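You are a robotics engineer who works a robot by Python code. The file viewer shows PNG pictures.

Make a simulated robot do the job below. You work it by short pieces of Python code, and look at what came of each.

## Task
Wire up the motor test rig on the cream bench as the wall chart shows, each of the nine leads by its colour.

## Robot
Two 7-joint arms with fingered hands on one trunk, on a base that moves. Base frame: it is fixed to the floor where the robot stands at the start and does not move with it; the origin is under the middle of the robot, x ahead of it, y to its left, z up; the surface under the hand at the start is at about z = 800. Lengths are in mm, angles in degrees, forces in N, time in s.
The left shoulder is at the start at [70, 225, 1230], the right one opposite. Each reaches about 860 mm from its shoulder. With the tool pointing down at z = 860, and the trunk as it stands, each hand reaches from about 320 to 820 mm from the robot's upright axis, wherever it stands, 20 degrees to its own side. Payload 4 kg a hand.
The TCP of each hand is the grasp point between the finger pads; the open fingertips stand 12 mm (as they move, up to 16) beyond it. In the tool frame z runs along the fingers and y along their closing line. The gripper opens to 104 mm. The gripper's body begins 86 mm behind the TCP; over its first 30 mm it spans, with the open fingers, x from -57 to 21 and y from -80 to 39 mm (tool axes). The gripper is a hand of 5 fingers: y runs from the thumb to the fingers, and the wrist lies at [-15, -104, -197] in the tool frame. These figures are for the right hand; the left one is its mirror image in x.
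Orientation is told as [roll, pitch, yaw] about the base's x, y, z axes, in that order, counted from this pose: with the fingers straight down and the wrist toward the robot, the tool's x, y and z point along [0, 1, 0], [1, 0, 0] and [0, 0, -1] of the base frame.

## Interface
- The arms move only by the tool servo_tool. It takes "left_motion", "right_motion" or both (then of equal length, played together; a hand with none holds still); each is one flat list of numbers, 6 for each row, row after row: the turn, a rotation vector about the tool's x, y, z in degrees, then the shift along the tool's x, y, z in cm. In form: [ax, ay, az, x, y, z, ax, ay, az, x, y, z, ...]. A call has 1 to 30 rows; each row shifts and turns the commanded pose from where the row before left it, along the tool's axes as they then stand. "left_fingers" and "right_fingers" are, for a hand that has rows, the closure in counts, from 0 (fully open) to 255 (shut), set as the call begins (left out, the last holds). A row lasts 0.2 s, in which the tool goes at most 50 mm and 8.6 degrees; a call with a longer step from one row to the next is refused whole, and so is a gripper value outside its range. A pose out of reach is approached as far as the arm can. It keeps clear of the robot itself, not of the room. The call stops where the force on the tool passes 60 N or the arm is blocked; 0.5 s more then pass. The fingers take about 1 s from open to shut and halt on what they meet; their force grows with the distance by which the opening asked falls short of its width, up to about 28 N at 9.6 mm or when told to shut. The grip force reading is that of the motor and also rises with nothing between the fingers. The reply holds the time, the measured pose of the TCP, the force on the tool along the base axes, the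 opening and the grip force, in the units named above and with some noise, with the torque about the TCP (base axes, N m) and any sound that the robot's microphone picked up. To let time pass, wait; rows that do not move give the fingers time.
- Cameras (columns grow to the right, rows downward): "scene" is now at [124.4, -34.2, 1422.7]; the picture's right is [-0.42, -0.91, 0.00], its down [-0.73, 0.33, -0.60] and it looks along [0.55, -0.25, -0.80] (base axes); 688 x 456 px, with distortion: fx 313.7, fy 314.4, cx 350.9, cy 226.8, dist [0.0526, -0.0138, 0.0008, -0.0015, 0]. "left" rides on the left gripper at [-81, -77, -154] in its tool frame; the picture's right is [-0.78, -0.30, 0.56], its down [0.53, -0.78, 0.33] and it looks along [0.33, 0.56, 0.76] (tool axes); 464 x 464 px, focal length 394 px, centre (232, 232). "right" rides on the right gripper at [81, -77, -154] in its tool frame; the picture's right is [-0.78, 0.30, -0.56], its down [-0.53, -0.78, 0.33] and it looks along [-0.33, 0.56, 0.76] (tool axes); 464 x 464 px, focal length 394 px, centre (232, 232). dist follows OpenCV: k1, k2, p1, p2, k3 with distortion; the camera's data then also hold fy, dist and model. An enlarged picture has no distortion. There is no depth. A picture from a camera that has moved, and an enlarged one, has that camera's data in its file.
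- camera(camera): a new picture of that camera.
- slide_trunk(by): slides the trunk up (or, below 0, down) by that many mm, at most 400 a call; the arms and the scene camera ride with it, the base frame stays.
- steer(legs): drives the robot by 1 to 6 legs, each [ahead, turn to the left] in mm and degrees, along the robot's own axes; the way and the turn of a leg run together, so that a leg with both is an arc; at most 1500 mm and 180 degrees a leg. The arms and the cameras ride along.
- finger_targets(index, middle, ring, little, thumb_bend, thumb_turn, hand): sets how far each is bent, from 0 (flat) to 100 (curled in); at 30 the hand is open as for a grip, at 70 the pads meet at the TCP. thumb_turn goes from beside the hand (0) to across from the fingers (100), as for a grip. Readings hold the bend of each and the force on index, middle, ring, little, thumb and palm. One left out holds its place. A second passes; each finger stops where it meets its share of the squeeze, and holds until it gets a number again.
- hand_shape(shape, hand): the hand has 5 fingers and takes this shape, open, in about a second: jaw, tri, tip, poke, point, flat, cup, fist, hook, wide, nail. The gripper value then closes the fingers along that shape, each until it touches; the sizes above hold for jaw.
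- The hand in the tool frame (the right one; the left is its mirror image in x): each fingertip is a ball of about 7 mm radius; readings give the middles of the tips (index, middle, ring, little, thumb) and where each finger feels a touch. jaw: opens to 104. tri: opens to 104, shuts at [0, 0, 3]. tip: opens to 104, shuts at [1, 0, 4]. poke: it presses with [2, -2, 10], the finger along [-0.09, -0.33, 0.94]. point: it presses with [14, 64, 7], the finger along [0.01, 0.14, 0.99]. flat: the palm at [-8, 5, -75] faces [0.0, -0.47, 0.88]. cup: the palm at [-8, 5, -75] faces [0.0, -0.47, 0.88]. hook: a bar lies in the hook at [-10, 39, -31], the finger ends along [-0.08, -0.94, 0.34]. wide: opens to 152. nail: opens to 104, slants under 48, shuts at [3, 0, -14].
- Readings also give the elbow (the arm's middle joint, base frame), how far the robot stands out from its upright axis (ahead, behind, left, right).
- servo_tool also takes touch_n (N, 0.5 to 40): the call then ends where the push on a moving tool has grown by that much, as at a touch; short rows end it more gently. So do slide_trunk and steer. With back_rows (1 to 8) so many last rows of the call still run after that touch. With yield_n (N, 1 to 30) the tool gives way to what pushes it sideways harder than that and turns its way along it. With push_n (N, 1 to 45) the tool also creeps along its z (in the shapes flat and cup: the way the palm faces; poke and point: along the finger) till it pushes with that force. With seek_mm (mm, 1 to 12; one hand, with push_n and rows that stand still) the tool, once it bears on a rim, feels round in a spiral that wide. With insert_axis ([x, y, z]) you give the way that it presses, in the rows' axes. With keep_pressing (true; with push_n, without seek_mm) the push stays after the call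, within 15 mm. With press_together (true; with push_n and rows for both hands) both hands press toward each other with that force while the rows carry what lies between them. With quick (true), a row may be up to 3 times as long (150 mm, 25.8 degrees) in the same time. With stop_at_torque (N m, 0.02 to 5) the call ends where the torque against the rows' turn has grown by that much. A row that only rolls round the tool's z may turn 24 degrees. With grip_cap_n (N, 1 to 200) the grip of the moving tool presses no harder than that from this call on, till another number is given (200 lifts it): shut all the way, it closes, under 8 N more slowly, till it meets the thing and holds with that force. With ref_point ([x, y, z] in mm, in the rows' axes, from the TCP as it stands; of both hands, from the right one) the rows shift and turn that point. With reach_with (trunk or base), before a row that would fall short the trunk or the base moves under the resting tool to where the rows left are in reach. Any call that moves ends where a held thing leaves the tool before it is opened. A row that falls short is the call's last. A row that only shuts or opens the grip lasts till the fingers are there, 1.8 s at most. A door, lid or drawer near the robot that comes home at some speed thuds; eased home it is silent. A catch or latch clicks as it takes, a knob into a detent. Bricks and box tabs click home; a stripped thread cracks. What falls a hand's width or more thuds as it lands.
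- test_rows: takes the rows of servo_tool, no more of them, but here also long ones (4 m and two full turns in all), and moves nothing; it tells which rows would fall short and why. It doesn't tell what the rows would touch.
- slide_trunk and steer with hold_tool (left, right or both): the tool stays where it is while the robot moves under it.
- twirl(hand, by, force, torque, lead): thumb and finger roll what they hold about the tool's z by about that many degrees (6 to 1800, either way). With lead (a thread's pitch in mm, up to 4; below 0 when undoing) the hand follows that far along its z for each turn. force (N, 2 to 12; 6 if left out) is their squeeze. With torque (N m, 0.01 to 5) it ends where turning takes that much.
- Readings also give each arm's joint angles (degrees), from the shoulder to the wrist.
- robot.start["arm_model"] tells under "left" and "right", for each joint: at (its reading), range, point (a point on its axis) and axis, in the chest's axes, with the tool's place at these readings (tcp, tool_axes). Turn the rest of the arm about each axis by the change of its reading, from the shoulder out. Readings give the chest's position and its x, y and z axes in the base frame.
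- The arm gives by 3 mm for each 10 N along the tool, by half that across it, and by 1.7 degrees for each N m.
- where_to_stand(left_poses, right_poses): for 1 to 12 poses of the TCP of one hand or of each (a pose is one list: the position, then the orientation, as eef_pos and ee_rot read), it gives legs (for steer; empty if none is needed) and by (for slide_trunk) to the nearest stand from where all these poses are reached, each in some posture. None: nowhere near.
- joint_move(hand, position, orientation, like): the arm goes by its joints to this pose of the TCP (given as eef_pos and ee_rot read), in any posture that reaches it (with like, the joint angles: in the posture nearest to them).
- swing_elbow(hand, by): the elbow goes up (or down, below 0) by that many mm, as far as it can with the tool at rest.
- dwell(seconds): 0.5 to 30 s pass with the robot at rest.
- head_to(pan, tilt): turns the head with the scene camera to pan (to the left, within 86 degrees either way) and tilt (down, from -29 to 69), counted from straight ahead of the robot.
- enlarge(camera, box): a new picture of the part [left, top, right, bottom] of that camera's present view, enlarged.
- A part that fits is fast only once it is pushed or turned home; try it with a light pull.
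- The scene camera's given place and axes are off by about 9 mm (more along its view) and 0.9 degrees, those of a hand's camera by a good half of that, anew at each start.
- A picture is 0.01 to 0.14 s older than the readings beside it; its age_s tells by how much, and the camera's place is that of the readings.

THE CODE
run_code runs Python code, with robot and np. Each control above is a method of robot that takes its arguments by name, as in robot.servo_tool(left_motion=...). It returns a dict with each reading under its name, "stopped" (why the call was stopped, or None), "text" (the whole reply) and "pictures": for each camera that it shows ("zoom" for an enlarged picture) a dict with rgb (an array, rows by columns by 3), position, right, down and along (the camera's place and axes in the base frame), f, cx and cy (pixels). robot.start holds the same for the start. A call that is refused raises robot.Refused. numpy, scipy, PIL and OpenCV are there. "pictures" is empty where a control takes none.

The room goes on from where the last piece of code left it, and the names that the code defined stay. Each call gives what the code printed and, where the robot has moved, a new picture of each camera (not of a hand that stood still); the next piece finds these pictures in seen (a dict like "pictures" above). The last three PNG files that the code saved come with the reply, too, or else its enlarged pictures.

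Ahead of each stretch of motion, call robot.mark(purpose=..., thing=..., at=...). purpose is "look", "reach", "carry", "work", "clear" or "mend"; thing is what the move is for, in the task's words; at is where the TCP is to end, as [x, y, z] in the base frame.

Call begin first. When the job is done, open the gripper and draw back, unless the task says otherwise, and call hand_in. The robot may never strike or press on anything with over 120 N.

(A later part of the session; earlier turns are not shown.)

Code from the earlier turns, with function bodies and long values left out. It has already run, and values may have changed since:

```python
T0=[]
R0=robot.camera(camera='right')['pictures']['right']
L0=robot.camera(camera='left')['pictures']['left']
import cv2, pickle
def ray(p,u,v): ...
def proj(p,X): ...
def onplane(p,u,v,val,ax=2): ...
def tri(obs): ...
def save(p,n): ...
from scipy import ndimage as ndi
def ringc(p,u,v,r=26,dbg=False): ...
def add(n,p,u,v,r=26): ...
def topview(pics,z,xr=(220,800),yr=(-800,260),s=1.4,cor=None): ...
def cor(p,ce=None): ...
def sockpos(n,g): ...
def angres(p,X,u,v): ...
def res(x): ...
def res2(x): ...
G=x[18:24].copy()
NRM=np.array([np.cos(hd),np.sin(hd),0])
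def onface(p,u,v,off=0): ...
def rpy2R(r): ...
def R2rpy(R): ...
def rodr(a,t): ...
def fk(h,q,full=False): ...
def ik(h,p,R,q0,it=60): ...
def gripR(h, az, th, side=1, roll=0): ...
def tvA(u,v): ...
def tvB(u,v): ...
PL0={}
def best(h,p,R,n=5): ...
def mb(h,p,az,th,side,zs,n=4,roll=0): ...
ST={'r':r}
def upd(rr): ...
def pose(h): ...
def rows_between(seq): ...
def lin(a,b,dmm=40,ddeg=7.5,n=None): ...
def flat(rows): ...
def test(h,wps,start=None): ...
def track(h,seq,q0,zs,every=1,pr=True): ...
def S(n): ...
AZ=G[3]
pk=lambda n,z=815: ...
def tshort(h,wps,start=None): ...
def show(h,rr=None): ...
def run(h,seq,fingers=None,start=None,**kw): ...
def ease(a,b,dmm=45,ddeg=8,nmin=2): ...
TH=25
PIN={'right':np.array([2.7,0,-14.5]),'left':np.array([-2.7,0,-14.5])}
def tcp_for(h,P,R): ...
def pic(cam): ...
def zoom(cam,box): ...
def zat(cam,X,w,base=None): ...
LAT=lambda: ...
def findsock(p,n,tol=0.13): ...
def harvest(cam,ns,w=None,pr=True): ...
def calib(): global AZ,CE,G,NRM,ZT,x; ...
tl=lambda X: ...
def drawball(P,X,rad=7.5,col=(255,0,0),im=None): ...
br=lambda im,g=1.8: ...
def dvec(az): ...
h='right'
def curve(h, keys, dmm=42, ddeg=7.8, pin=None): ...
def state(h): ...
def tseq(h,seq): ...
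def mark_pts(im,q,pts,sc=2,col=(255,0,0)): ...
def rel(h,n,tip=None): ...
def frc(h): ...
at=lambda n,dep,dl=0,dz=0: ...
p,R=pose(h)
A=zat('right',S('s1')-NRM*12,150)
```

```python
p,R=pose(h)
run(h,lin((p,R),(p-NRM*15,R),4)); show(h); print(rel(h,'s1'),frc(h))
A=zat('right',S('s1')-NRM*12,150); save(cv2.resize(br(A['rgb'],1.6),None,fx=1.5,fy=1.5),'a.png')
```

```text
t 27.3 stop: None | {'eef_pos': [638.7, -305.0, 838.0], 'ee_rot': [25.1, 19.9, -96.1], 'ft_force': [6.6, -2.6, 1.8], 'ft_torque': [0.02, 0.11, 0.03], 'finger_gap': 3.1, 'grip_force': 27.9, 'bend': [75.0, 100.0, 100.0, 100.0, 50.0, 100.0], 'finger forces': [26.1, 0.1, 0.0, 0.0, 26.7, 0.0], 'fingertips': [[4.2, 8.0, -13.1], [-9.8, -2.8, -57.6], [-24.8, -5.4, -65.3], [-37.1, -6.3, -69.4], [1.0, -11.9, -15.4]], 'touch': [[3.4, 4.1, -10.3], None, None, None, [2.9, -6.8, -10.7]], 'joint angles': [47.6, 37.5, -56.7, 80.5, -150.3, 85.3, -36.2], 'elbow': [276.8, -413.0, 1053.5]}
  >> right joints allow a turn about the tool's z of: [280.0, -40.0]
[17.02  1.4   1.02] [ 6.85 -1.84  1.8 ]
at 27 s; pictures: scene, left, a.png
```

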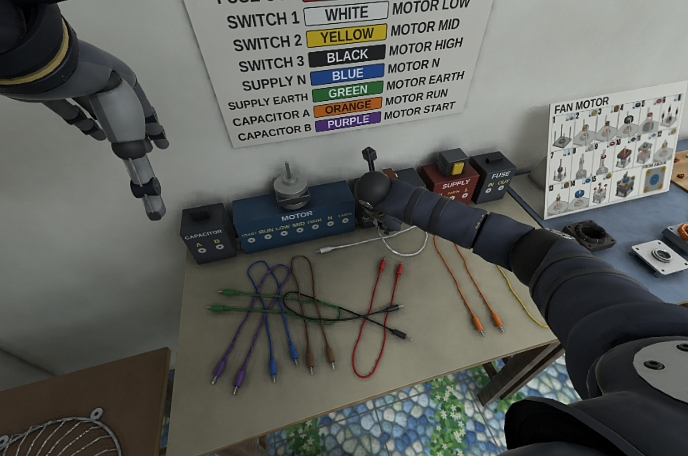

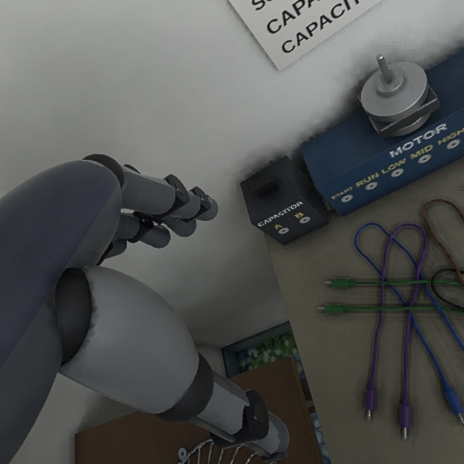

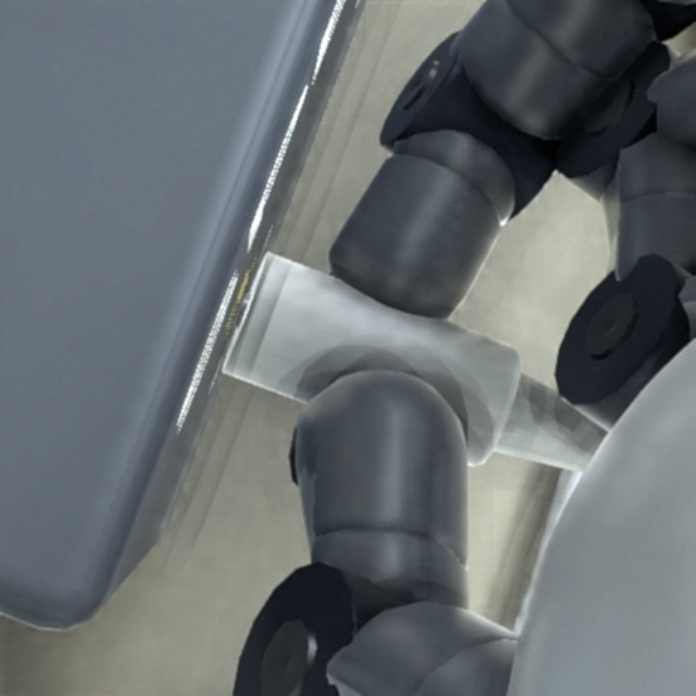

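```python
ZP=805.8
def patch(pics,c,half=45,s=6,z=ZP):
    return topview(pics,z,xr=(c[0]-half,c[0]+half),yr=(c[1]-half,c[1]+half),s=s,cor=cor)
def plugsil(q,T,d,parts=((13.5,39.5,6,6),(39.5,49.5,3.8,2.8))):
    # silhouettes (convex hulls) of the plug's parts in picture q
    e1=np.cross(d,[0,0,1.]); e1/=np.linalg.norm(e1); e2=np.cross(d,e1); t=np.linspace(0,2*np.pi,20,endpoint=False)
    ci=np.outer(np.cos(t),e1)+np.outer(np.sin(t),e2); out=[]
    for a,b,ra,rb in parts:
        out.append(cv2.convexHull(proj(q,np.vstack([T-a*d+ra*ci,T-b*d+rb*ci])).astype(np.float32)).reshape(-1,2))
    return out
ALLP=((0.5,13.5,1.75,1.75),(13.5,39.5,6,6),(39.5,49.5,3.8,2.8))
def overlay(P,T,d,g=1.5,sc=1,col=(255,0,255)):
    im=br(P['rgb'],g)
    if sc!=1: im=cv2.resize(im,None,fx=sc,fy=sc,interpolation=cv2.INTER_CUBIC)
    im=np.ascontiguousarray(im)
    for hl in plugsil(cor(P),T,d,ALLP): cv2.polylines(im,[np.round(((hl+.5)*sc-.5)*16).astype(np.int32)],True,col,1,cv2.LINE_AA,4)
    return im
from scipy.optimize import minimize
def edgescore(P,gx,gy,T,d,q):
    sc=0;n=0
    for hl,wt in zip(plugsil(q,T,d,ALLP),(0.6,1,0.5)):
        a=hl;b=np.roll(hl,-1,0); L=np.linalg.norm(b-a,axis=1); cum=np.r_[0,np.cumsum(L)]; s=np.linspace(0,cum[-1],60,endpoint=False)
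        i=np.clip(np.searchsorted(cum,s,side='right')-1,0,len(L)-1); tt=((s-cum[i])/np.maximum(L[i],1e-6))[:,None]
        pt=a[i]+(b[i]-a[i])*tt; tg=(b[i]-a[i])/np.maximum(L[i],1e-6)[:,None]
        g=np.stack([ndi.map_coordinates(gx[...,c],[pt[:,1],pt[:,0]],order=1,mode='nearest')*tg[:,1]-ndi.map_coordinates(gy[...,c],[pt[:,1],pt[:,0]],order=1,mode='nearest')*tg[:,0] for c in range(gx.shape[2])],1)
        sc+=wt*cum[-1]*np.sqrt(np.linalg.norm(g,axis=1)+1e-4).mean(); n+=wt*cum[-1]
    return sc/n
def grads(P,sig):
    im=np.log(P['rgb'].astype(np.float32)+12); m=im.mean(2,keepdims=True); f=np.concatenate([m,1.6*(im-m)],2)
    return ndi.gaussian_filter(f,(sig,sig,0),order=(0,1,0))*sig,ndi.gaussian_filter(f,(sig,sig,0),order=(1,0,0))*sig
def fitplug(P,T0,az0,rng_mm=4,rng_az=10,z=ZP):
    q=cor(P); ppm=q['f']/((np.r_[T0[:2],z]-q['position'])@q['along']); c0=np.r_[T0[:2],z]-27*dvec(az0)
    mk=lambda v:(np.r_[c0[0]+v[0],c0[1]+v[1],z]+27*dvec(az0+v[2]),dvec(az0+v[2]))
    gx,gy=grads(P,max(1.5,ppm*0.9)); cand=[]
    for a in np.arange(-rng_mm,rng_mm+.1,2):
        for b in np.arange(-rng_mm,rng_mm+.1,2):
            for c in np.arange(-rng_az,rng_az+.1,5): cand.append((edgescore(P,gx,gy,*mk((a,b,c)),q),a,b,c))
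    v=np.array(max(cand)[1:])
    for sg in (max(1.5,ppm*0.7),1.3):
        gx,gy=grads(P,sg); v=minimize(lambda v:-edgescore(P,gx,gy,*mk(v),q),v,method='Nelder-Mead',options=dict(initial_simplex=v+np.vstack([np.zeros(3),np.diag([.8,.8,2.5])]),xatol=.05,fatol=1e-4)).x
    return mk(v)[0],az0+v[2]
B=zat('scene',[619,-163,806],75)
T,az=fitplug(B,np.array([619.3,-134.8]),86,8,20); print(T,az,'from face',(G[:3]-(T-30*dvec(az)))@NRM)
save(overlay(B,T,dvec(az),1.2),'a.png')
```

```text
[ 622.66 -137.09  805.8 ] 83.64446454105072 from face 45.52607048740688
at 27 s; pictures: a.png
```

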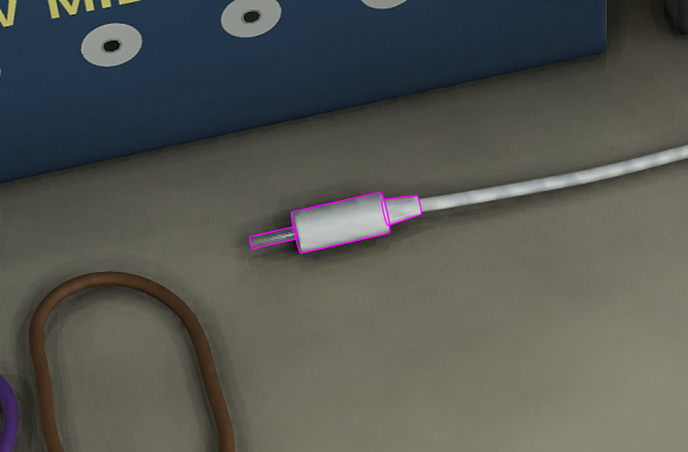

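```python
PIN['right']=np.array([3.2,-2.0,-14.0])
def cnt(mm): return int(round(255*(1-mm/104)))
s0=state(h); p,R=pose(h)
robot.mark(purpose='clear',thing='white lead in SWITCH 1',at=(p+[-15,0,30]).tolist())
run(h,[(p,R),(p,R)],fingers=cnt(56)); show(h)
Pw=T-31*dvec(az); Ph=Pw-NRM*(64+2-45.5)   # PIN lies 2 mm to the thumb side of the TCP line
s0=state(h)
seq=curve(h,[s0,(s0[0]-NRM*22+[0,-4,26],s0[1],TH,s0[3]),(np.array([585,-235,880]),40,TH,10),(np.r_[Ph[:2],842],az,TH,0)])
print(tseq(h,seq))
robot.mark(purpose='reach',thing='white lead, second plug',at=(seq[-1][0]-[0,0,34]).tolist())
run(h,seq); show(h)
p,R=pose(h); print('tcp line from face',(G[:3]-p)@NRM)
A=zat('right',T-25*dvec(az),200); T2,az2=fitplug(A,T,az); print(T2,az2)
B=zat('scene',S('s1')-NRM*15,60)
save(overlay(A,T2,dvec(az2),1.4),'a.png'); save(br(B['rgb'],1.4),'b.png')
```

```text
t 29.9 stop: None | {'eef_pos': [638.1, -305.2, 838.3], 'ee_rot': [25.1, 19.9, -96.2], 'ft_force': [-0.4, -0.4, 0.1], 'mean force': [0.81, -0.03, 0.44], 'ft_torque': [0.01, -0.04, 0.02], 'finger_gap': 55.6, 'grip_force': 0.0, 'bend': [53.0, 93.0, 95.0, 97.0, 38.0, 100.0], 'finger forces': [0.0, 0.0, 0.0, 0.0, 0.0, 0.0], 'fingertips': [[0.0, 35.2, -8.1], [-9.3, -2.9, -47.7], [-25.1, -7.5, -55.0], [-36.0, -8.1, -63.1], [0.3, -36.2, -9.2]], 'joint angles': [47.7, 37.5, -56.8, 80.4, -150.2, 85.3, -36.3], 'elbow': [279.1, -413.2, 1055.7]}
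  >> right joints allow a turn about the tool's z of: [280.0, -40.0]
ok
t 33.2 stop: None | {'eef_pos': [598.9, -161.5, 828.5], 'ee_rot': [25.0, 0.2, -6.7], 'ft_force': [-0.2, -0.5, 0.5], 'ft_torque': [-0.06, 0.0, 0.03], 'finger_gap': 55.6, 'grip_force': 0.0, 'bend': [53.0, 93.0, 95.0, 96.0, 38.0, 100.0], 'finger forces': [0.0, 0.1, 0.0, 0.1, 0.1, 0.0], 'fingertips': [[0.0, 35.2, -8.1], [-9.3, -2.9, -47.7], [-25.1, -7.5, -55.0], [-35.8, -7.9, -61.8], [0.3, -36.2, -9.2]], 'joint angles': [51.2, 45.9, -76.0, 91.6, -142.7, 38.0, -104.4], 'elbow': [261.5, -449.2, 1083.4]}
  >> right joints allow a turn about the tool's z of: [150.0, -20.0]
tcp line from face 66.44573215367123
[ 620.55 -135.51  805.8 ] 83.51374771647983
at 33 s; pictures: scene, right, a.png, b.png
```

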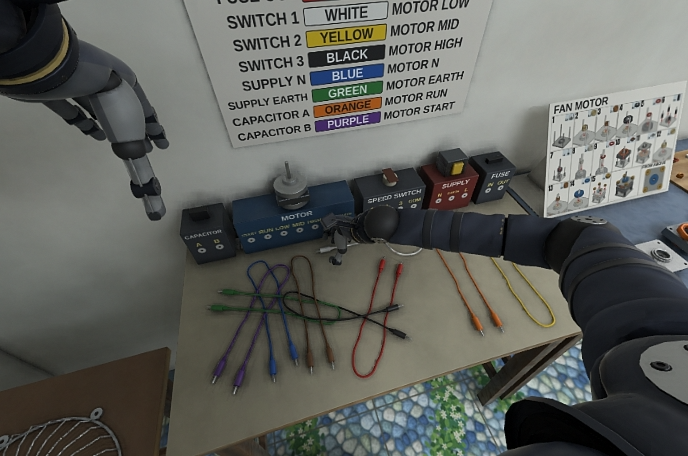

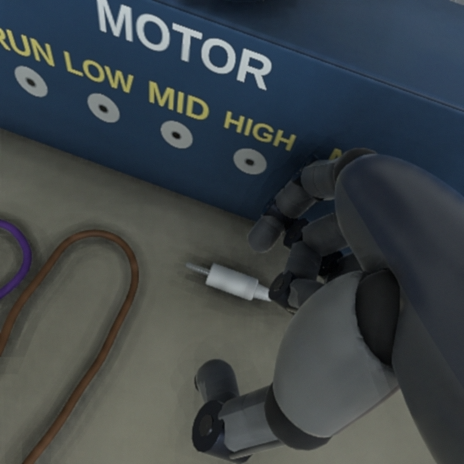

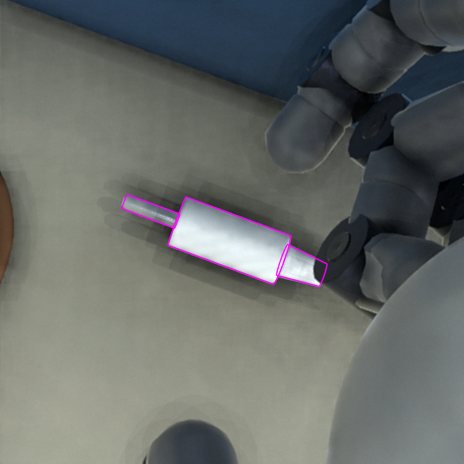

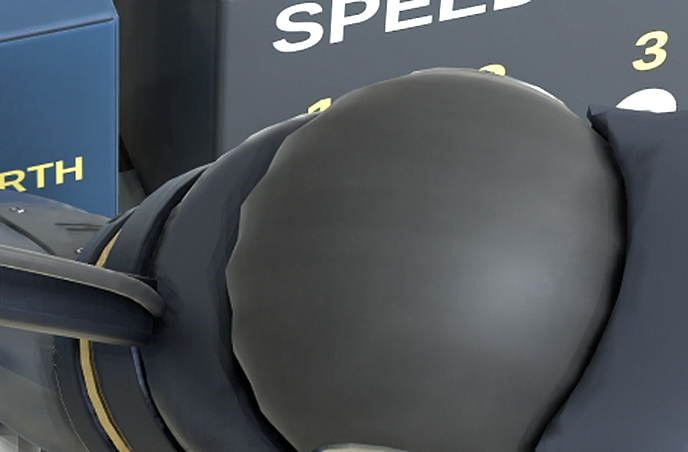

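```python
p,R=pose(h); Rg=gripR(h,83.5,TH)
Pw=T2-31*dvec(83.5); Ph=Pw-NRM*(67-(G[:3]-Pw)@NRM); a=tcp_for(h,Ph,Rg)[0]; a[2]=801
run(h,lin((p,R),(a,Rg),10)); 
b=a-[0,0,6.3]
run(h,lin((a,Rg),(b,Rg),3.2),start=(a,Rg),fingers=cnt(22)); show(h)
p,R=pose(h); print([p+R@np.array(ST['r'][h+'_fingertips'][i]) for i in (0,4)])
A=zat('right',p+R@PIN[h],200); T3,az3=fitplug(A,T2-NRM*11,az2,6,15); print(T3,az3,R.T@(T3-p))
save(overlay(A,T3,dvec(az3),1.4),'a.png')
```

```text
t 35.1 stop: None | {'eef_pos': [599.5, -161.8, 793.4], 'ee_rot': [25.2, 0.3, -6.8], 'ft_force': [-1.1, -0.2, 1.4], 'ft_torque': [0.04, 0.05, -0.03], 'finger_gap': 29.5, 'grip_force': 27.8, 'bend': [71.0, 93.0, 95.0, 96.0, 50.0, 100.0], 'finger forces': [0.1, 0.0, 0.0, 0.0, 1.8, 0.0], 'fingertips': [[1.2, 20.5, -13.9], [-9.3, -2.9, -47.7], [-25.1, -7.5, -55.0], [-35.8, -7.9, -61.8], [3.7, -20.4, -14.7]], 'touch': [None, None, None, None, [-1.1, -23.2, -7.4]], 'joint angles': [48.4, 43.4, -76.3, 86.6, -145.4, 34.2, -104.0], 'elbow': [262.5, -438.2, 1066.2]}
  >> right joints allow a turn about the tool's z of: [140.0, -20.0]
[array([ 619.35, -169.03,  806.38]), array([ 578.98, -162.28,  808.38])]
[ 601.54 -138.58  805.8 ] 79.18088289907149 [26.36 -0.79 -1.3 ]
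at 36 s; pictures: scene, right, a.png
```

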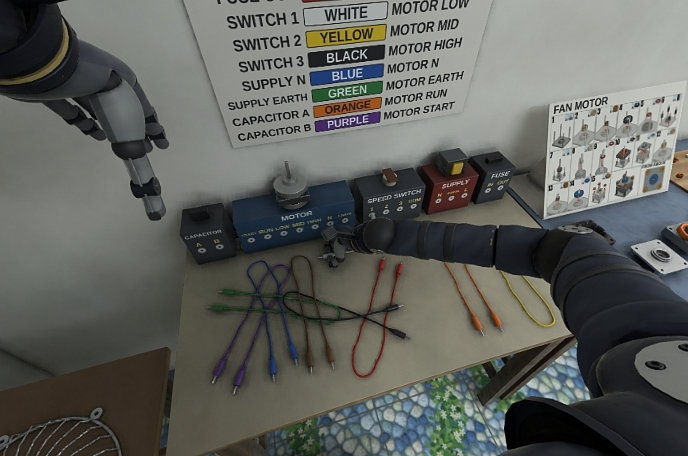

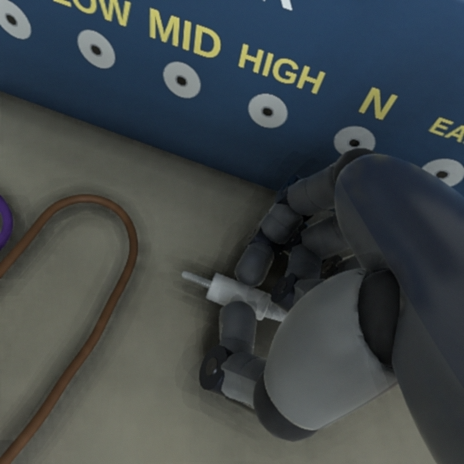

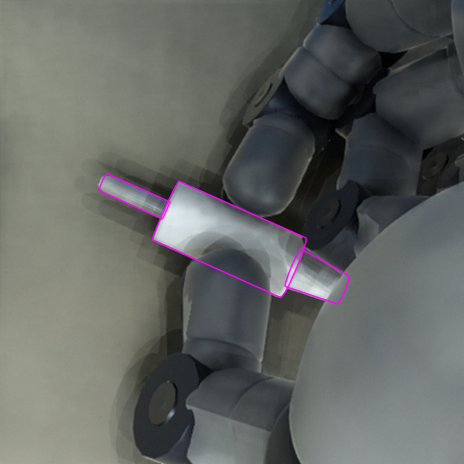

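```python
def fresh(): return upd(robot.camera(camera='scene'))
fresh(); show(h)
p,R=pose(h); print([p+R@np.array(ST['r'][h+'_fingertips'][i]) for i in (0,4)])
A=zat('right',p+R@PIN[h],200); T3,az3=fitplug(A,T3,az3,4,10); print(T3,az3,R.T@(T3-p))
save(overlay(A,T3,dvec(az3),1.4),'a.png')
```

```text
Traceback (most recent call last):
  File "code34", line 3, in <module>
    fresh(); show(h)
             ~~~~^^^
  File "code13", line 7, in show
    print('t',rr['time'],'stop:',rr['stopped'],'|',{k.replace(h+'_',''):v for k,v in rr.items() if k.startswith(h+'_') and k.split('_',1)[1] not in ('shape',)})
              ~~^^^^^^^^
KeyError: 'time'
at 36 s; pictures: none, as the robot has not moved
```

```python
upd(robot.dwell(seconds=0.5)); show(h)
p,R=pose(h); print([p+R@np.array(ST['r'][h+'_fingertips'][i]) for i in (0,4)])
A=zat('right',p+R@PIN[h],200); T3,az3=fitplug(A,T3,az3,4,10); print(T3,az3,R.T@(T3-p))
save(overlay(A,T3,dvec(az3),1.4),'a.png')
```

```text
t 36.5 stop: None | {'eef_pos': [601.1, -162.5, 794.8], 'ee_rot': [25.2, 0.1, -6.3], 'ft_force': [0.9, 0.7, 3.3], 'mean force': [-0.15, -0.28, 2.61], 'ft_torque': [-0.02, -0.04, 0.0], 'finger_gap': 23.4, 'grip_force': 0.2, 'bend': [71.0, 93.0, 95.0, 96.0, 50.0, 100.0], 'finger forces': [1.6, 0.0, 0.1, 0.1, 0.7, 0.0], 'fingertips': [[2.0, 18.8, -13.2], [-8.6, -4.6, -47.4], [-24.8, -7.2, -55.5], [-35.9, -8.6, -61.1], [2.5, -19.2, -14.6]], 'touch': [[-1.6, 16.8, -6.7], None, None, None, [-1.7, -21.7, -7.2]], 'joint angles': [48.7, 43.5, -76.6, 86.6, -144.9, 33.8, -104.7], 'elbow': [265.0, -437.6, 1065.5]}
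[array([ 619.39, -168.35,  807.56]), array([ 581.61, -164.33,  809.11])]
[ 602.37 -137.85  805.8 ] 82.0776099974688 [26.98 -1.46  0.54]
at 37 s; pictures: scene, a.png
```

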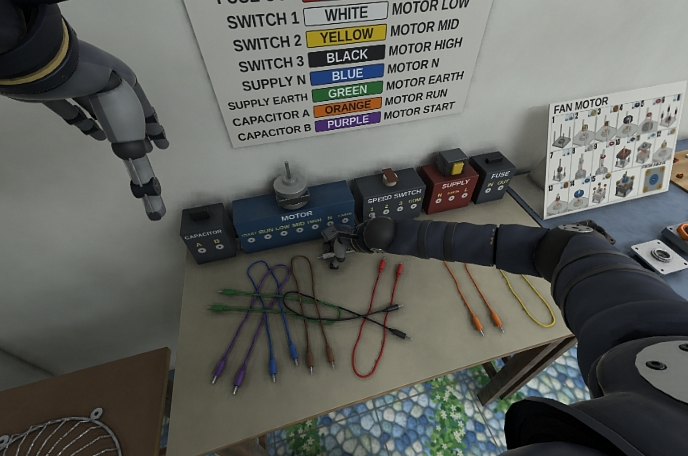

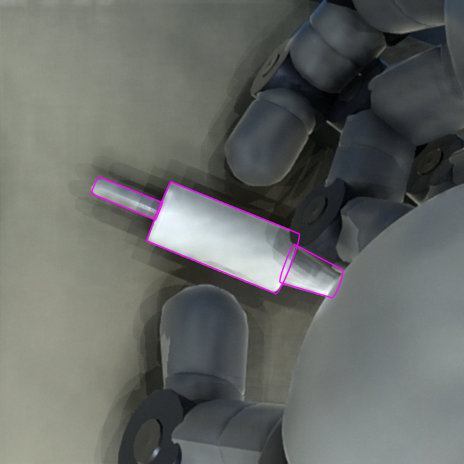

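```python
def pinch(h):
    p,R=pose(h); dn=(R.T@[0,0,-1.]).round(4).tolist()
    return upd(robot.servo_tool(**{h+'_motion':[0]*12,h+'_fingers':255},grip_cap_n=5,push_n=3,insert_axis=dn))
p,R=pose(h)
run(h,[(p-3.5*dvec(az3)+[0,0,0.7],R)])
pinch(h); show(h)
p,R=pose(h)
A=zat('right',p+R@PIN[h],200); T4,az4=fitplug(A,T3,az3,4,10); print(T4,az4,R.T@(T4-p))
robot.mark(purpose='carry',thing='white lead to MOTOR LOW',at=tcp_for(h,S('LOW')-NRM*16,gripR(h,AZ,TH,1,20))[0].tolist())
run(h,[(p,R)]+lin((p,R),(p+[0,0,24],R),8),fingers=255,grip_cap_n=200); show(h)
p,R=pose(h)
A1=zat('right',p+R@PIN[h],170); B1=zat('scene',p+R@PIN[h],70)
save(np.hstack([overlay(A,T4,dvec(az4),1.4),br(A1['rgb'],1.4)]),'a.png'); save(br(B1['rgb'],1.5),'b.png')
```

```text
t 38.7 stop: None | {'eef_pos': [600.3, -161.5, 794.0], 'ee_rot': [25.2, 0.0, -6.3], 'ft_force': [-2.0, -1.3, 2.8], 'mean force': [0.04, -0.54, 2.03], 'ft_torque': [-0.05, 0.0, -0.01], 'finger_gap': 6.9, 'grip_force': 3.9, 'bend': [75.0, 97.0, 98.0, 99.0, 50.0, 100.0], 'finger forces': [5.1, 0.0, 0.0, 0.0, 4.2, 0.0], 'fingertips': [[3.9, 8.7, -13.9], [-8.4, -3.6, -52.5], [-24.6, -6.8, -60.1], [-36.1, -7.9, -65.5], [3.4, -13.0, -14.6]], 'touch': [[1.6, 7.3, -11.2], None, None, None, [2.2, -9.0, -12.2]], 'joint angles': [48.6, 43.5, -76.6, 86.4, -144.9, 33.7, -104.7], 'elbow': [261.7, -436.4, 1066.9]}
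  >> right joints allow a turn about the tool's z of: [140.0, -20.0]
[ 599.55 -137.74  805.8 ] 84.39851118549281 [26.31 -3.35 -0.66]
t 39.9 stop: None | {'eef_pos': [600.7, -161.1, 816.1], 'ee_rot': [25.1, 0.1, -6.4], 'ft_force': [-0.5, -0.4, -1.0], 'ft_torque': [-0.01, 0.0, 0.0], 'finger_gap': 4.5, 'grip_force': 12.4, 'bend': [75.0, 100.0, 100.0, 100.0, 50.0, 100.0], 'finger forces': [11.0, 0.0, 0.1, 0.0, 11.0, 0.0], 'fingertips': [[5.0, 7.6, -13.1], [-8.2, -2.0, -58.9], [-25.4, -4.2, -65.9], [-37.1, -5.1, -71.6], [3.0, -11.8, -14.8]], 'touch': [[3.9, 4.1, -11.6], None, None, None, [3.9, -7.3, -12.1]], 'joint angles': [50.4, 45.0, -76.2, 89.6, -143.2, 36.4, -104.9], 'elbow': [262.4, -443.2, 1076.0]}
  >> right joints allow a turn about the tool's z of: [140.0, -20.0]
at 40 s; pictures: scene, right, a.png, b.png
```

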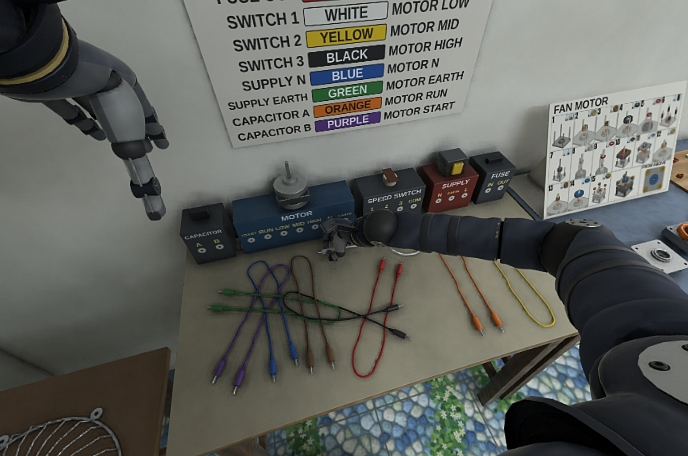

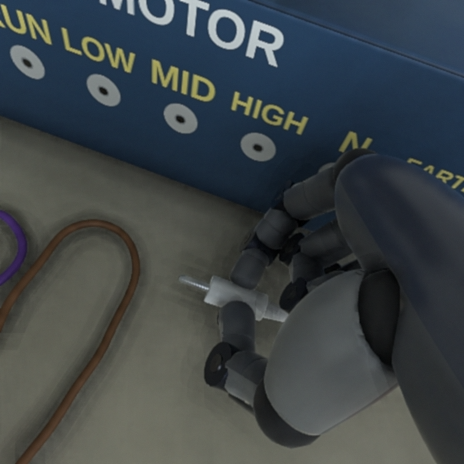

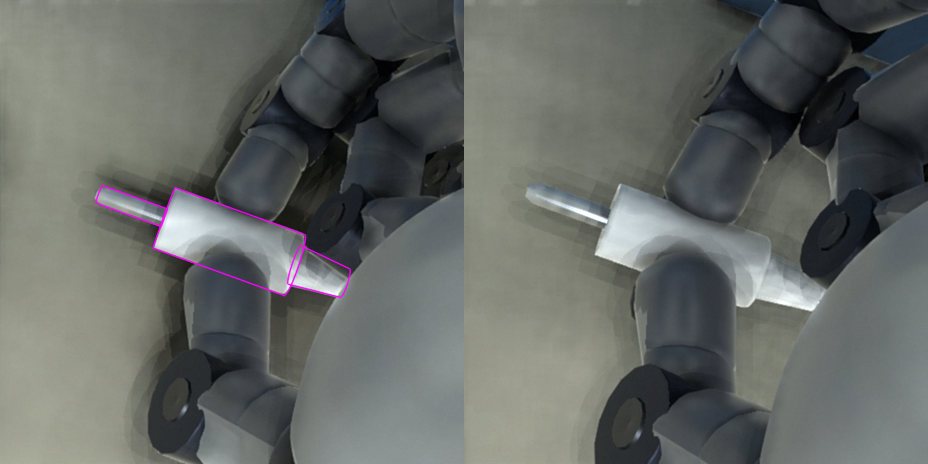

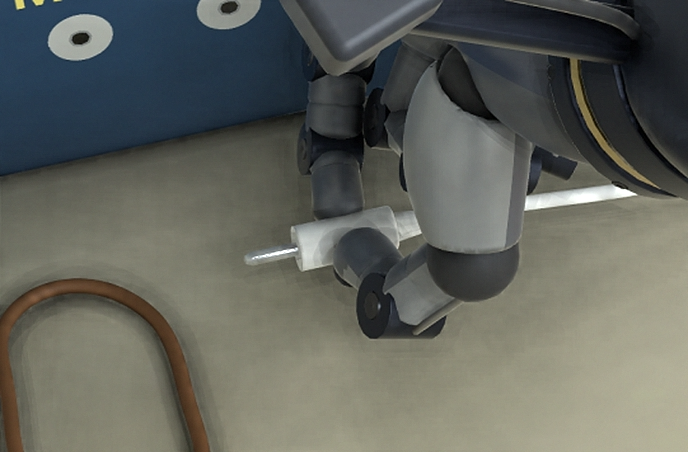

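```python
def fitheld(h,pics,tip0,dt0,w=0.003):
    p,R=pose(h); e2=np.array([0,1.,0]); e2=e2-dt0*(e2@dt0); e2/=np.linalg.norm(e2); e3=np.cross(dt0,e2); c0=tip0-28*dt0
    def mk(v):
        d=dt0+np.radians(v[3])*e2+np.radians(v[4])*e3; d/=np.linalg.norm(d)
        return c0+v[0]*dt0+v[1]*e2+v[2]*e3+28*d,d
    qs=[cor(P) for P in pics]; v=np.zeros(5)
    for k in (1.2,0.6,0.3):
        gs=[grads(P,max(1.2,k*q['f']/((p-q['position'])@q['along']))) for P,q in zip(pics,qs)]
        def f(v):
            t,d=mk(v); return -sum(edgescore(P,*g,p+R@t,R@d,q) for P,g,q in zip(pics,gs,qs))+w*np.sum((v/[2.5,1,0.8,2.5,2.5])**2)
        v=minimize(f,v,method='Nelder-Mead',options=dict(initial_simplex=v+np.vstack([np.zeros(5),np.diag([1,1,1,3,3])*k]),xatol=.05,fatol=1e-4,maxfev=400)).x
    return (*mk(v),v)
DT0={'right':np.array([np.cos(np.radians(TH)),0,np.sin(np.radians(TH))]),'left':np.array([-np.cos(np.radians(TH)),0,np.sin(np.radians(TH))])}
TIP,DT,v=fitheld(h,[A1,B1],np.array([26.3,-3.0,-0.7]),DT0[h]); print(TIP,DT,v)
p,R=pose(h)
save(np.hstack([overlay(A1,p+R@TIP,R@DT,1.4)[:452],overlay(B1,p+R@TIP,R@DT,1.4)]),'a.png')
s0=state(h); ro=20
end=S('LOW')-NRM*14-gripR(h,AZ,TH,1,ro)@(TIP-PIN[h])
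seq=curve(h,[s0,(np.array([594,-130,858]),50,TH,ro*0.6),(end,AZ,TH,ro)])
t=tseq(h,seq+[(seq[-1][0]+NRM*36,seq[-1][1])]); print(t)
if t=='ok':
    run(h,seq); show(h); p,R=pose(h)
    A=zat('right',p+R@(TIP-10*DT),170); TIP,DT,v=fitheld(h,[A],TIP,DT); print(TIP,DT,v,rel(h,'LOW'))
    im=overlay(A,p+R@TIP,R@DT,1.5,1.5); mark_pts(im,cor(A),[S('LOW')-NRM*k for k in (0,5,10,15)],1.5,(0,255,0)); save(im,'b.png'); print(findsock(A,'LOW'))
```

```text
[27.66 -4.87 -1.13] [ 0.92 -0.02  0.4 ] [ 1.07 -1.22 -0.22 -1.31 -1.51]
ok
t 43.1 stop: None | {'eef_pos': [637.1, -71.4, 835.4], 'ee_rot': [25.0, 20.0, -96.2], 'ft_force': [-0.3, 0.8, 0.3], 'ft_torque': [-0.01, 0.01, 0.01], 'finger_gap': 4.7, 'grip_force': 12.7, 'bend': [75.0, 100.0, 100.0, 100.0, 50.0, 100.0], 'finger forces': [10.3, 0.1, 0.1, 0.1, 10.6, 0.0], 'fingertips': [[4.5, 7.7, -14.0], [-8.2, -2.0, -58.9], [-25.4, -4.2, -65.9], [-37.1, -5.1, -71.6], [3.0, -11.8, -14.8]], 'touch': [[3.1, 4.2, -11.7], None, None, None, [3.9, -7.2, -12.1]], 'joint angles': [62.5, 11.2, -81.6, 68.4, -142.5, 90.9, -13.1], 'elbow': [361.2, -270.3, 1084.5]}
  >> right joints allow a turn about the tool's z of: [240.0, -70.0]
[28.02 -1.11 -1.71] [0.92 0.01 0.39] [ 0.03  2.74 -0.56  2.08 -0.23] [-13.98  -2.82  -1.  ]
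(array([ 91.55, 177.12]), 1.065667841829178, np.float64(0.5703790721347843))
at 43 s; pictures: scene, right, a.png, b.png
```

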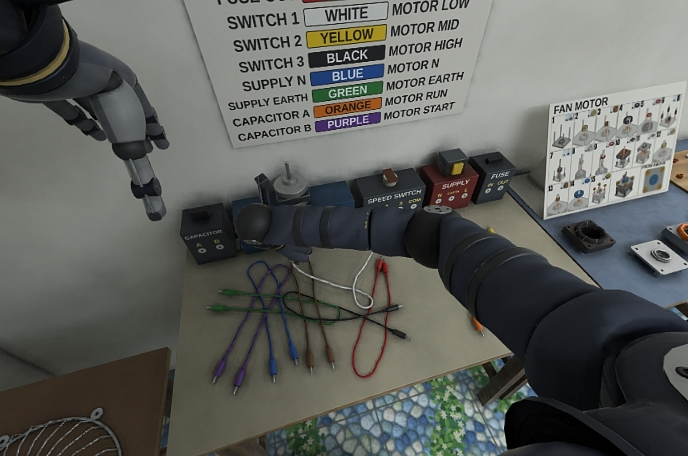

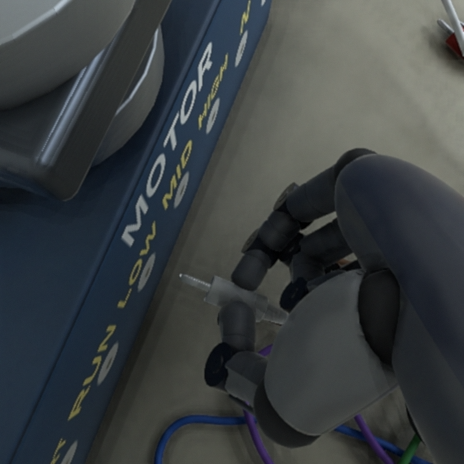

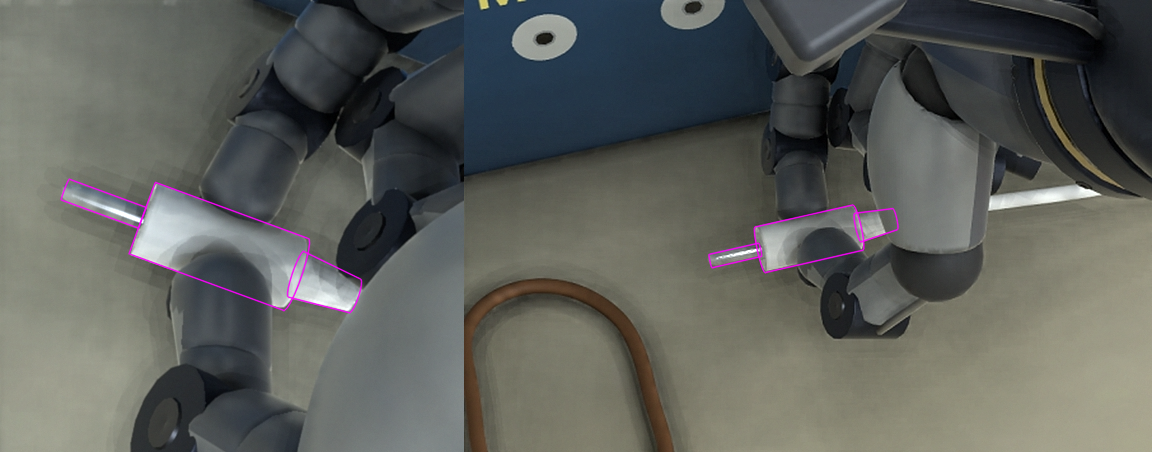

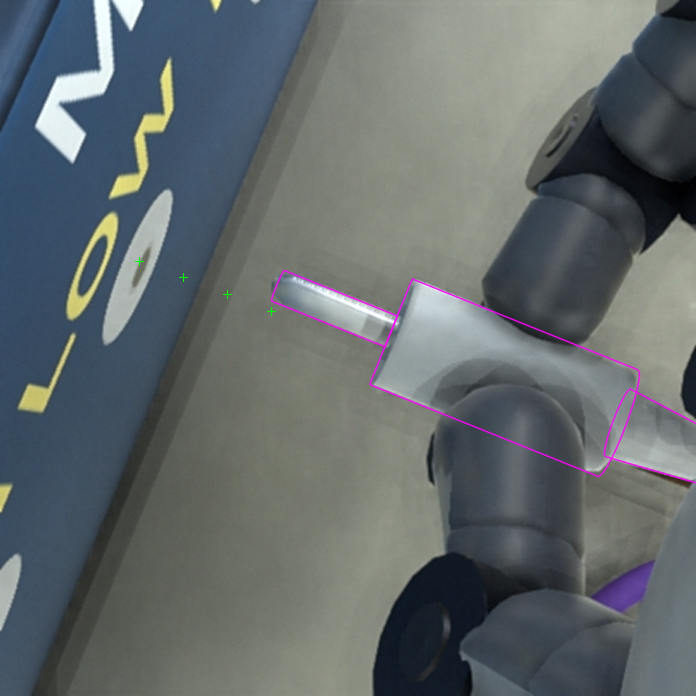

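```python
CT={}
for hh,P0 in (('right',R0),('left',L0)):
    p_=np.array(robot.start[hh+'_eef_pos']);R_=rpy2R(robot.start[hh+'_ee_rot']); Rc=np.stack([P0['right'],P0['down'],P0['along']],1)
    CT[hh]=(R_.T@(P0['position']-p_),R_.T@Rc); print(CT[hh][0])
def toolof(P):
    t,Rt=CT[P['cam']]; Rm=np.stack([P['right'],P['down'],P['along']],1)@Rt.T; U,_,V=np.linalg.svd(Rm); Rm=U@V
    return P['position']-Rm@t,Rm
def settle(h):
    P=pic(h); p,R=toolof(P); ST['r']=dict(ST['r']); ST['r'][h+'_eef_pos']=p.round(2).tolist(); ST['r'][h+'_ee_rot']=R2rpy(R).round(2).tolist(); return P
print(pose(h)[0]); settle(h); print(pose(h)[0]); settle(h); print(pose(h)[0])
def aim(h,n,tip0,dt0,fn='b.png'):
    # fit the held plug and the socket in one hand picture; returns the sideways error of the model's socket
    b=settle(h); p,R=pose(h); A=zat(h,p+R@(tip0-8*dt0),170,b); p,R=toolof(A)
    ST['r'][h+'_eef_pos']=p.tolist(); ST['r'][h+'_ee_rot']=R2rpy(R).tolist()
    tip,dt,v=fitheld(h,[A],tip0,dt0); f=findsock(A,n,0.25); dl=None
    if f is not None:
        X=onplane(cor(A),*f[0],G[2])-S(n); dl=np.array([X@NRM,X@LAT()])
    im=overlay(A,p+R@tip,R@dt,1.5,1.3); mark_pts(im,cor(A),[S(n)-NRM*k for k in (0,5,10,15)],1.3,(0,255,0)); save(im,fn)
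    print('tip',tip,'dir',dt,'chg',v,'rel',rel(h,n,tip),'socket off',dl)
    return tip,dt,dl
def heard(): return [l for l in ST['r']['text'].split('\n') if l.startswith('heard')]
def brief(h,n=None,tip=None):
    rr=ST['r']; print('t',rr['time'],'stop',(rr['stopped'] or '')[:60],'F',frc(h),'grip',rr[h+'_grip_force'],'gap',rr[h+'_finger_gap'],'ff',rr[h+'_finger forces'],heard(),'rel',rel(h,n,tip) if n else '')
def enter(h,n,tip,dl,dz=0):
    p,R=pose(h); off=0 if dl is None else dl[1]
    at=lambda dep:(S(n)+NRM*dep+LAT()*off+[0,0,dz]-R@tip,R)
    robot.mark(purpose='work',thing=JOB,at=at(13.5)[0].round(1).tolist())
    run(h,lin((p,R),at(-5),4)+lin(at(-5),at(7),2),touch_n=4,fingers=255); brief(h,n,tip)
    return rel(h,n,tip)[0]
JOB='white lead into MOTOR LOW'
TIP,DT,dl=aim(h,'LOW',TIP,DT)
dep=enter(h,'LOW',TIP,dl)
A=zat('right',S('LOW')-NRM*12,150); save(br(A['rgb'],1.6),'a.png')
```

```text
[  81.7   -77.03 -154.23]
[ -81.5   -77.67 -155.86]
[637.1 -71.4 835.4]
[636.34 -73.11 835.06]
[636.34 -73.11 835.06]
tip [27.5  -2.58 -0.85] dir [0.92 0.01 0.4 ] chg [-0.16 -1.5   0.82  0.06  0.36] rel [-14.67  -2.91  -1.76] socket off [-0.09  0.56]
t 45.9 stop stopped in row 10 (right hand): the force on the tool change F [0.33 0.64 0.1 ] grip 25.5 gap 4.5 ff [20.9, 0.1, 0.1, 0.0, 21.5, 0.0] [] rel [5.01 1.72 1.26]
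at 46 s; pictures: scene, right, b.png, a.png
```

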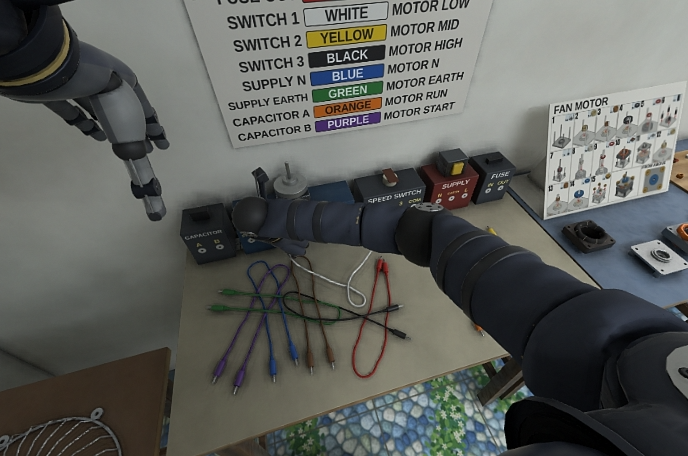

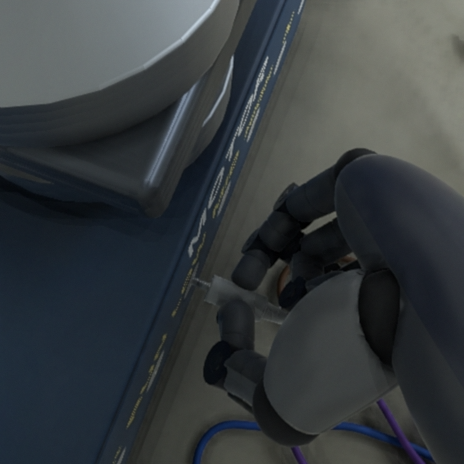

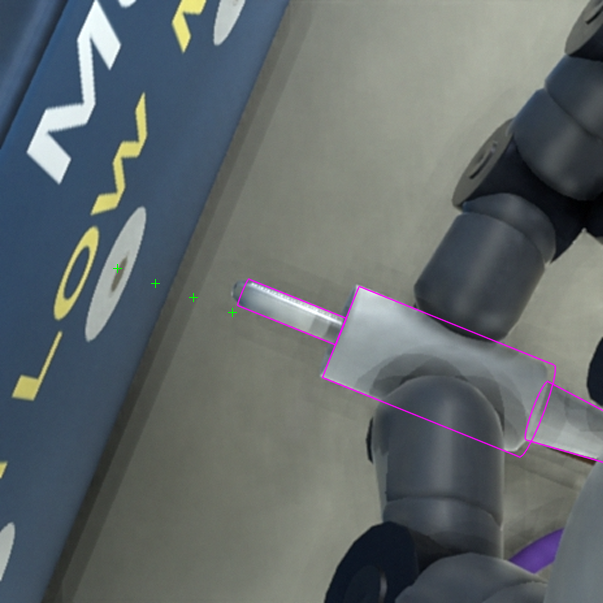

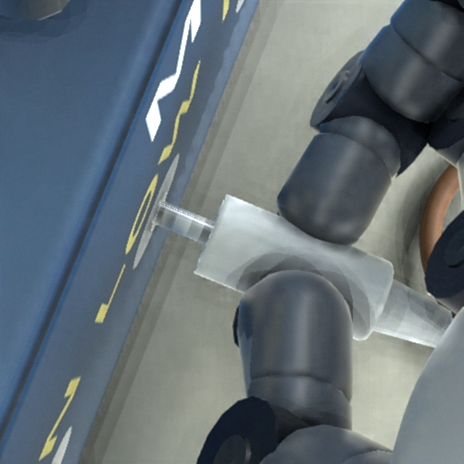

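```python
def home(h,n,tip,dist=23,tn=24):
    p,R=pose(h); run(h,lin((p,R),(p+NRM*dist,R),2.5),touch_n=tn); brief(h,n,tip); return any('snap' in l or 'click' in l for l in heard())
def pull(h,n,tip):
    p,R=pose(h); f=frc(h)[0]; back=max(0,-f)*0.5+3.0
    run(h,lin((p,R),(p-NRM*back,R),4)+[(p-NRM*back,R)]); brief(h,n,tip)
ok=home(h,'LOW',TIP)
A=zat('right',S('LOW')-NRM*12,150)
if ok: pull(h,'LOW',TIP)
A2=zat('right',S('LOW')-NRM*12,150); save(br(np.hstack([A['rgb'],A2['rgb']]),1.6),'a.png')
```

```text
t 48.2 stop  F [-21.36  -2.43  -0.3 ] grip 29.0 gap 4.8 ff [28.5, 0.0, 0.0, 0.0, 26.3, 0.0] ['heard: snap'] rel [17.91  2.06  1.04]
t 49.4 stop  F [4.42 0.1  2.8 ] grip 28.4 gap 4.2 ff [25.4, 0.0, 0.0, 0.0, 26.5, 0.0] [] rel [15.16  1.42  0.84]
at 49 s; pictures: scene, right, a.png
```

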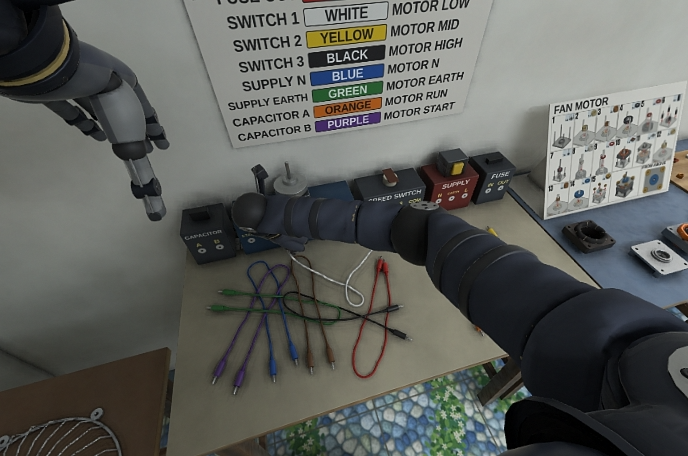

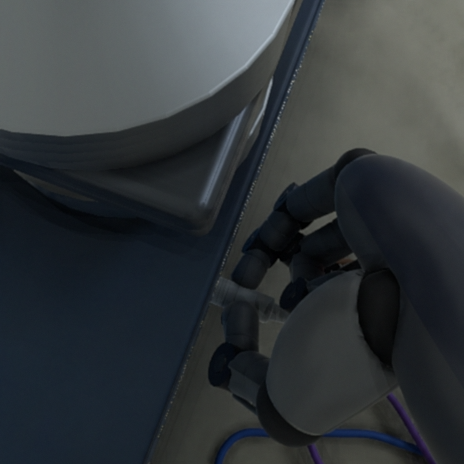

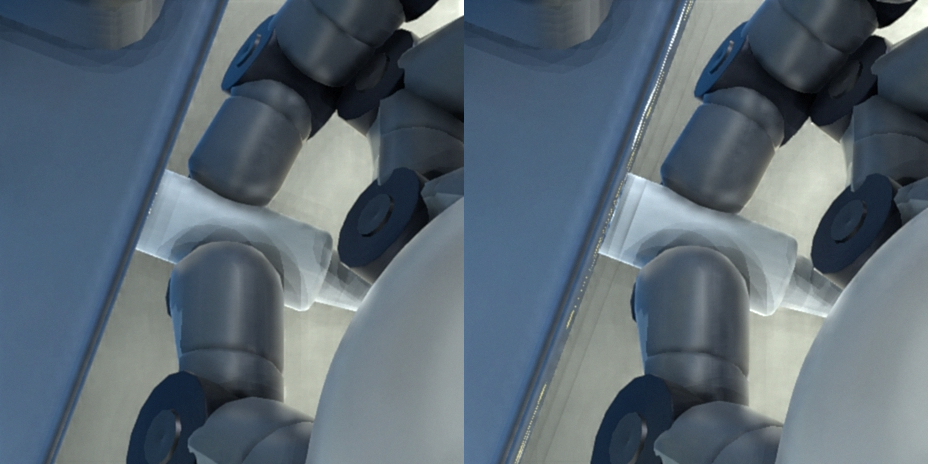

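```python
PIN['right']=np.array([3.2,-1.0,-14.0]); PIN['left']=np.array([-3.2,-1.0,-14.0])
GR=31.5
def hoverkey(h,T,az,back=14,z=838): 
    P=T-(GR+back)*dvec(az); return (np.array([P[0],P[1],z]),az,TH,0)
def outkey(h,back=22,up=34):
    s=state(h); r=np.radians(s[3])*(1 if h=='right' else 1)
    return (s[0]-NRM*back+np.array([0,0,up])*np.cos(r)-LAT()*up*np.sin(r),s[1],TH,s[3])
def letgo(h,what,mm=24):
    p,R=pose(h); robot.mark(purpose='clear',thing=what,at=(p-NRM*22+[0,0,34]).round(1).tolist())
    run(h,[(p,R),(p,R)],fingers=cnt(mm)); settle(h)
def look(h,T,az,r=6,ra=15,fn='a.png'):
    b=settle(h); A=zat(h,T-25*dvec(az),190,b); T2,az2=fitplug(A,T,az,r,ra); save(overlay(A,T2,dvec(az2),1.5),fn); print('plug',T2,round(az2,1),'moved',T2[:2]-T[:2],round(az2-az,1)); return T2,az2
def tile_fit(n):
    c,az=PL0[n]; X=np.r_[c,ZP]; bestp=min(T0,key=lambda p:np.abs((proj(cor(p),X)[0]-[344,226])/[344,226]).max())
    return fitplug(bestp,np.r_[c+[-3.5,-3.5],ZP]+28*dvec(az),az,6,10)
T,az=tile_fit('ye1'); print(T,az)
letgo(h,'white lead in MOTOR LOW')
s0=state(h); hk=hoverkey(h,T,az)
seq=curve(h,[s0,outkey(h),(np.array([560,-300,920]),AZ,TH,18),hk]); t=tseq(h,seq+[tcp_for(h,T-GR*dvec(az),gripR(h,az,TH))]); print(t)
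if t=='ok':
    robot.mark(purpose='reach',thing='yellow lead, first plug',at=tcp_for(h,T-GR*dvec(az),gripR(h,az,TH))[0].round(1).tolist())
    run(h,seq); show(h); T,az=look(h,T,az)
```

```text
[ 533.1  -558.46  805.8 ] -9.392048317246037
ok
t 55.2 stop: None | {'eef_pos': [487.8, -553.0, 824.5], 'ee_rot': [24.9, 0.3, -99.3], 'ft_force': [0.7, -0.1, 0.5], 'ft_torque': [0.02, 0.0, 0.01], 'finger_gap': 23.9, 'grip_force': 0.0, 'bend': [71.0, 93.0, 95.0, 96.0, 50.0, 100.0], 'finger forces': [0.0, 0.0, 0.0, 0.0, 0.0, 0.0], 'fingertips': [[1.4, 18.5, -13.8], [-8.0, -4.4, -47.0], [-25.1, -6.4, -54.9], [-36.0, -8.0, -61.6], [2.1, -19.8, -15.0]], 'joint angles': [50.8, 72.6, -84.2, 94.9, -151.4, 72.2, -26.6], 'elbow': [164.4, -534.6, 1156.0]}
  >> right joints allow a turn about the tool's z of: [360.0, -20.0]
plug [ 533.03 -558.1   805.8 ] -9.3 moved [-0.06  0.36] 0.1
at 55 s; pictures: scene, right, a.png
```

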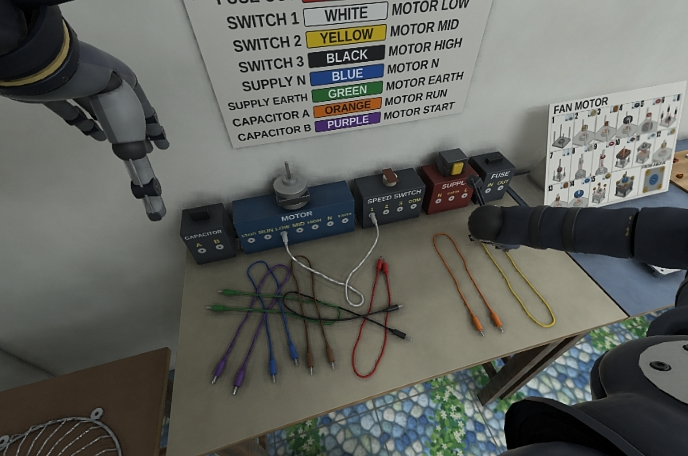

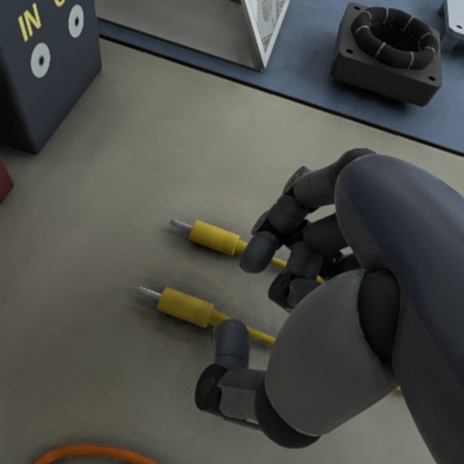

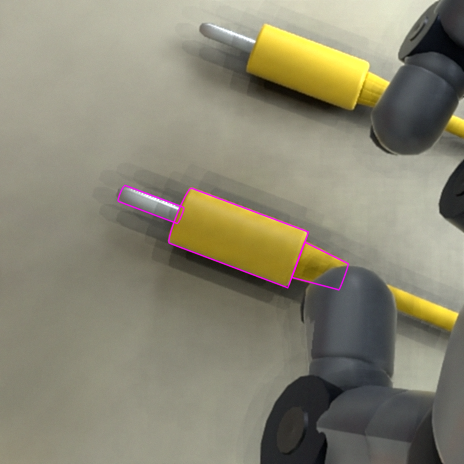

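```python
def grab(h,T,az,fn='a.png',zlo=805.5):
    Rg=gripR(h,az,TH); P=T-GR*dvec(az); p,R=pose(h)
    a=tcp_for(h,[P[0],P[1],815],Rg); b=tcp_for(h,[P[0],P[1],zlo],Rg)
    run(h,lin((p,R),a,10)); 
    run(h,lin(a,b,2.5),start=a,touch_n=2.5); brief(h); p,R=pose(h); print('pinch at',p+R@PIN[h],'want',P)
    pinch(h); brief(h)
    b0=settle(h); p,R=pose(h); A=zat(h,p+R@PIN[h],190,b0); p,R=toolof(A)
    T2,az2=fitplug(A,T,az,4,10); tip=R.T@(T2-p); dt=R.T@dvec(az2); print('tip in hand',tip,dt)
    save(overlay(A,T2,dvec(az2),1.5),fn); return tip,dt
def liftkey(h,up=26): s=state(h); return (s[0]+[0,0,up],s[1],TH,s[3])
def endkey(h,n,tip,ro,gap=14): return (S(n)-NRM*gap-gripR(h,AZ,TH,1,ro)@(tip-PIN[h]),AZ,TH,ro)
def lift(h):
    p,R=pose(h); run(h,[(p,R)]+lin((p,R),(p+[0,0,16],R),8),fingers=255,grip_cap_n=200); brief(h)
def carry(h,n,tip,mids,ro,unwrap=0):
    s0=list(state(h)); s0[1]+=unwrap
    seq=curve(h,[s0]+mids+[endkey(h,n,tip,ro)])
    t=tseq(h,seq+[(seq[-1][0]+NRM*38,seq[-1][1])]); print('test',t,len(seq))
    if t!='ok': return False
    robot.mark(purpose='carry',thing=JOB,at=(seq[-1][0]+NRM*27).round(1).tolist())
    run(h,seq); brief(h,n,tip); return True
B=zat('scene',[520,-260,806],130); save(br(B['rgb'],1.3),'b.png')
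TIP,DT=grab(h,T,az)
```

```text
t 57.7 stop stopped in row 4 (right hand): the force on the tool changed F [-1.1  -0.02  0.7 ] grip 0.0 gap 23.9 ff [0.0, 0.0, 0.0, 0.0, 0.5, 0.0] [] rel 
pinch at [ 504.85 -553.24  808.62] want [ 501.94 -553.02  805.8 ]
t 59.7 stop  F [-0.53  0.24  3.1 ] grip 5.2 gap 7.1 ff [5.4, 0.0, 0.1, 0.0, 6.4, 0.0] [] rel 
tip in hand [29.67 -3.37  0.69] [ 0.9  -0.04  0.43]
at 60 s; pictures: scene, right, b.png, a.png
```

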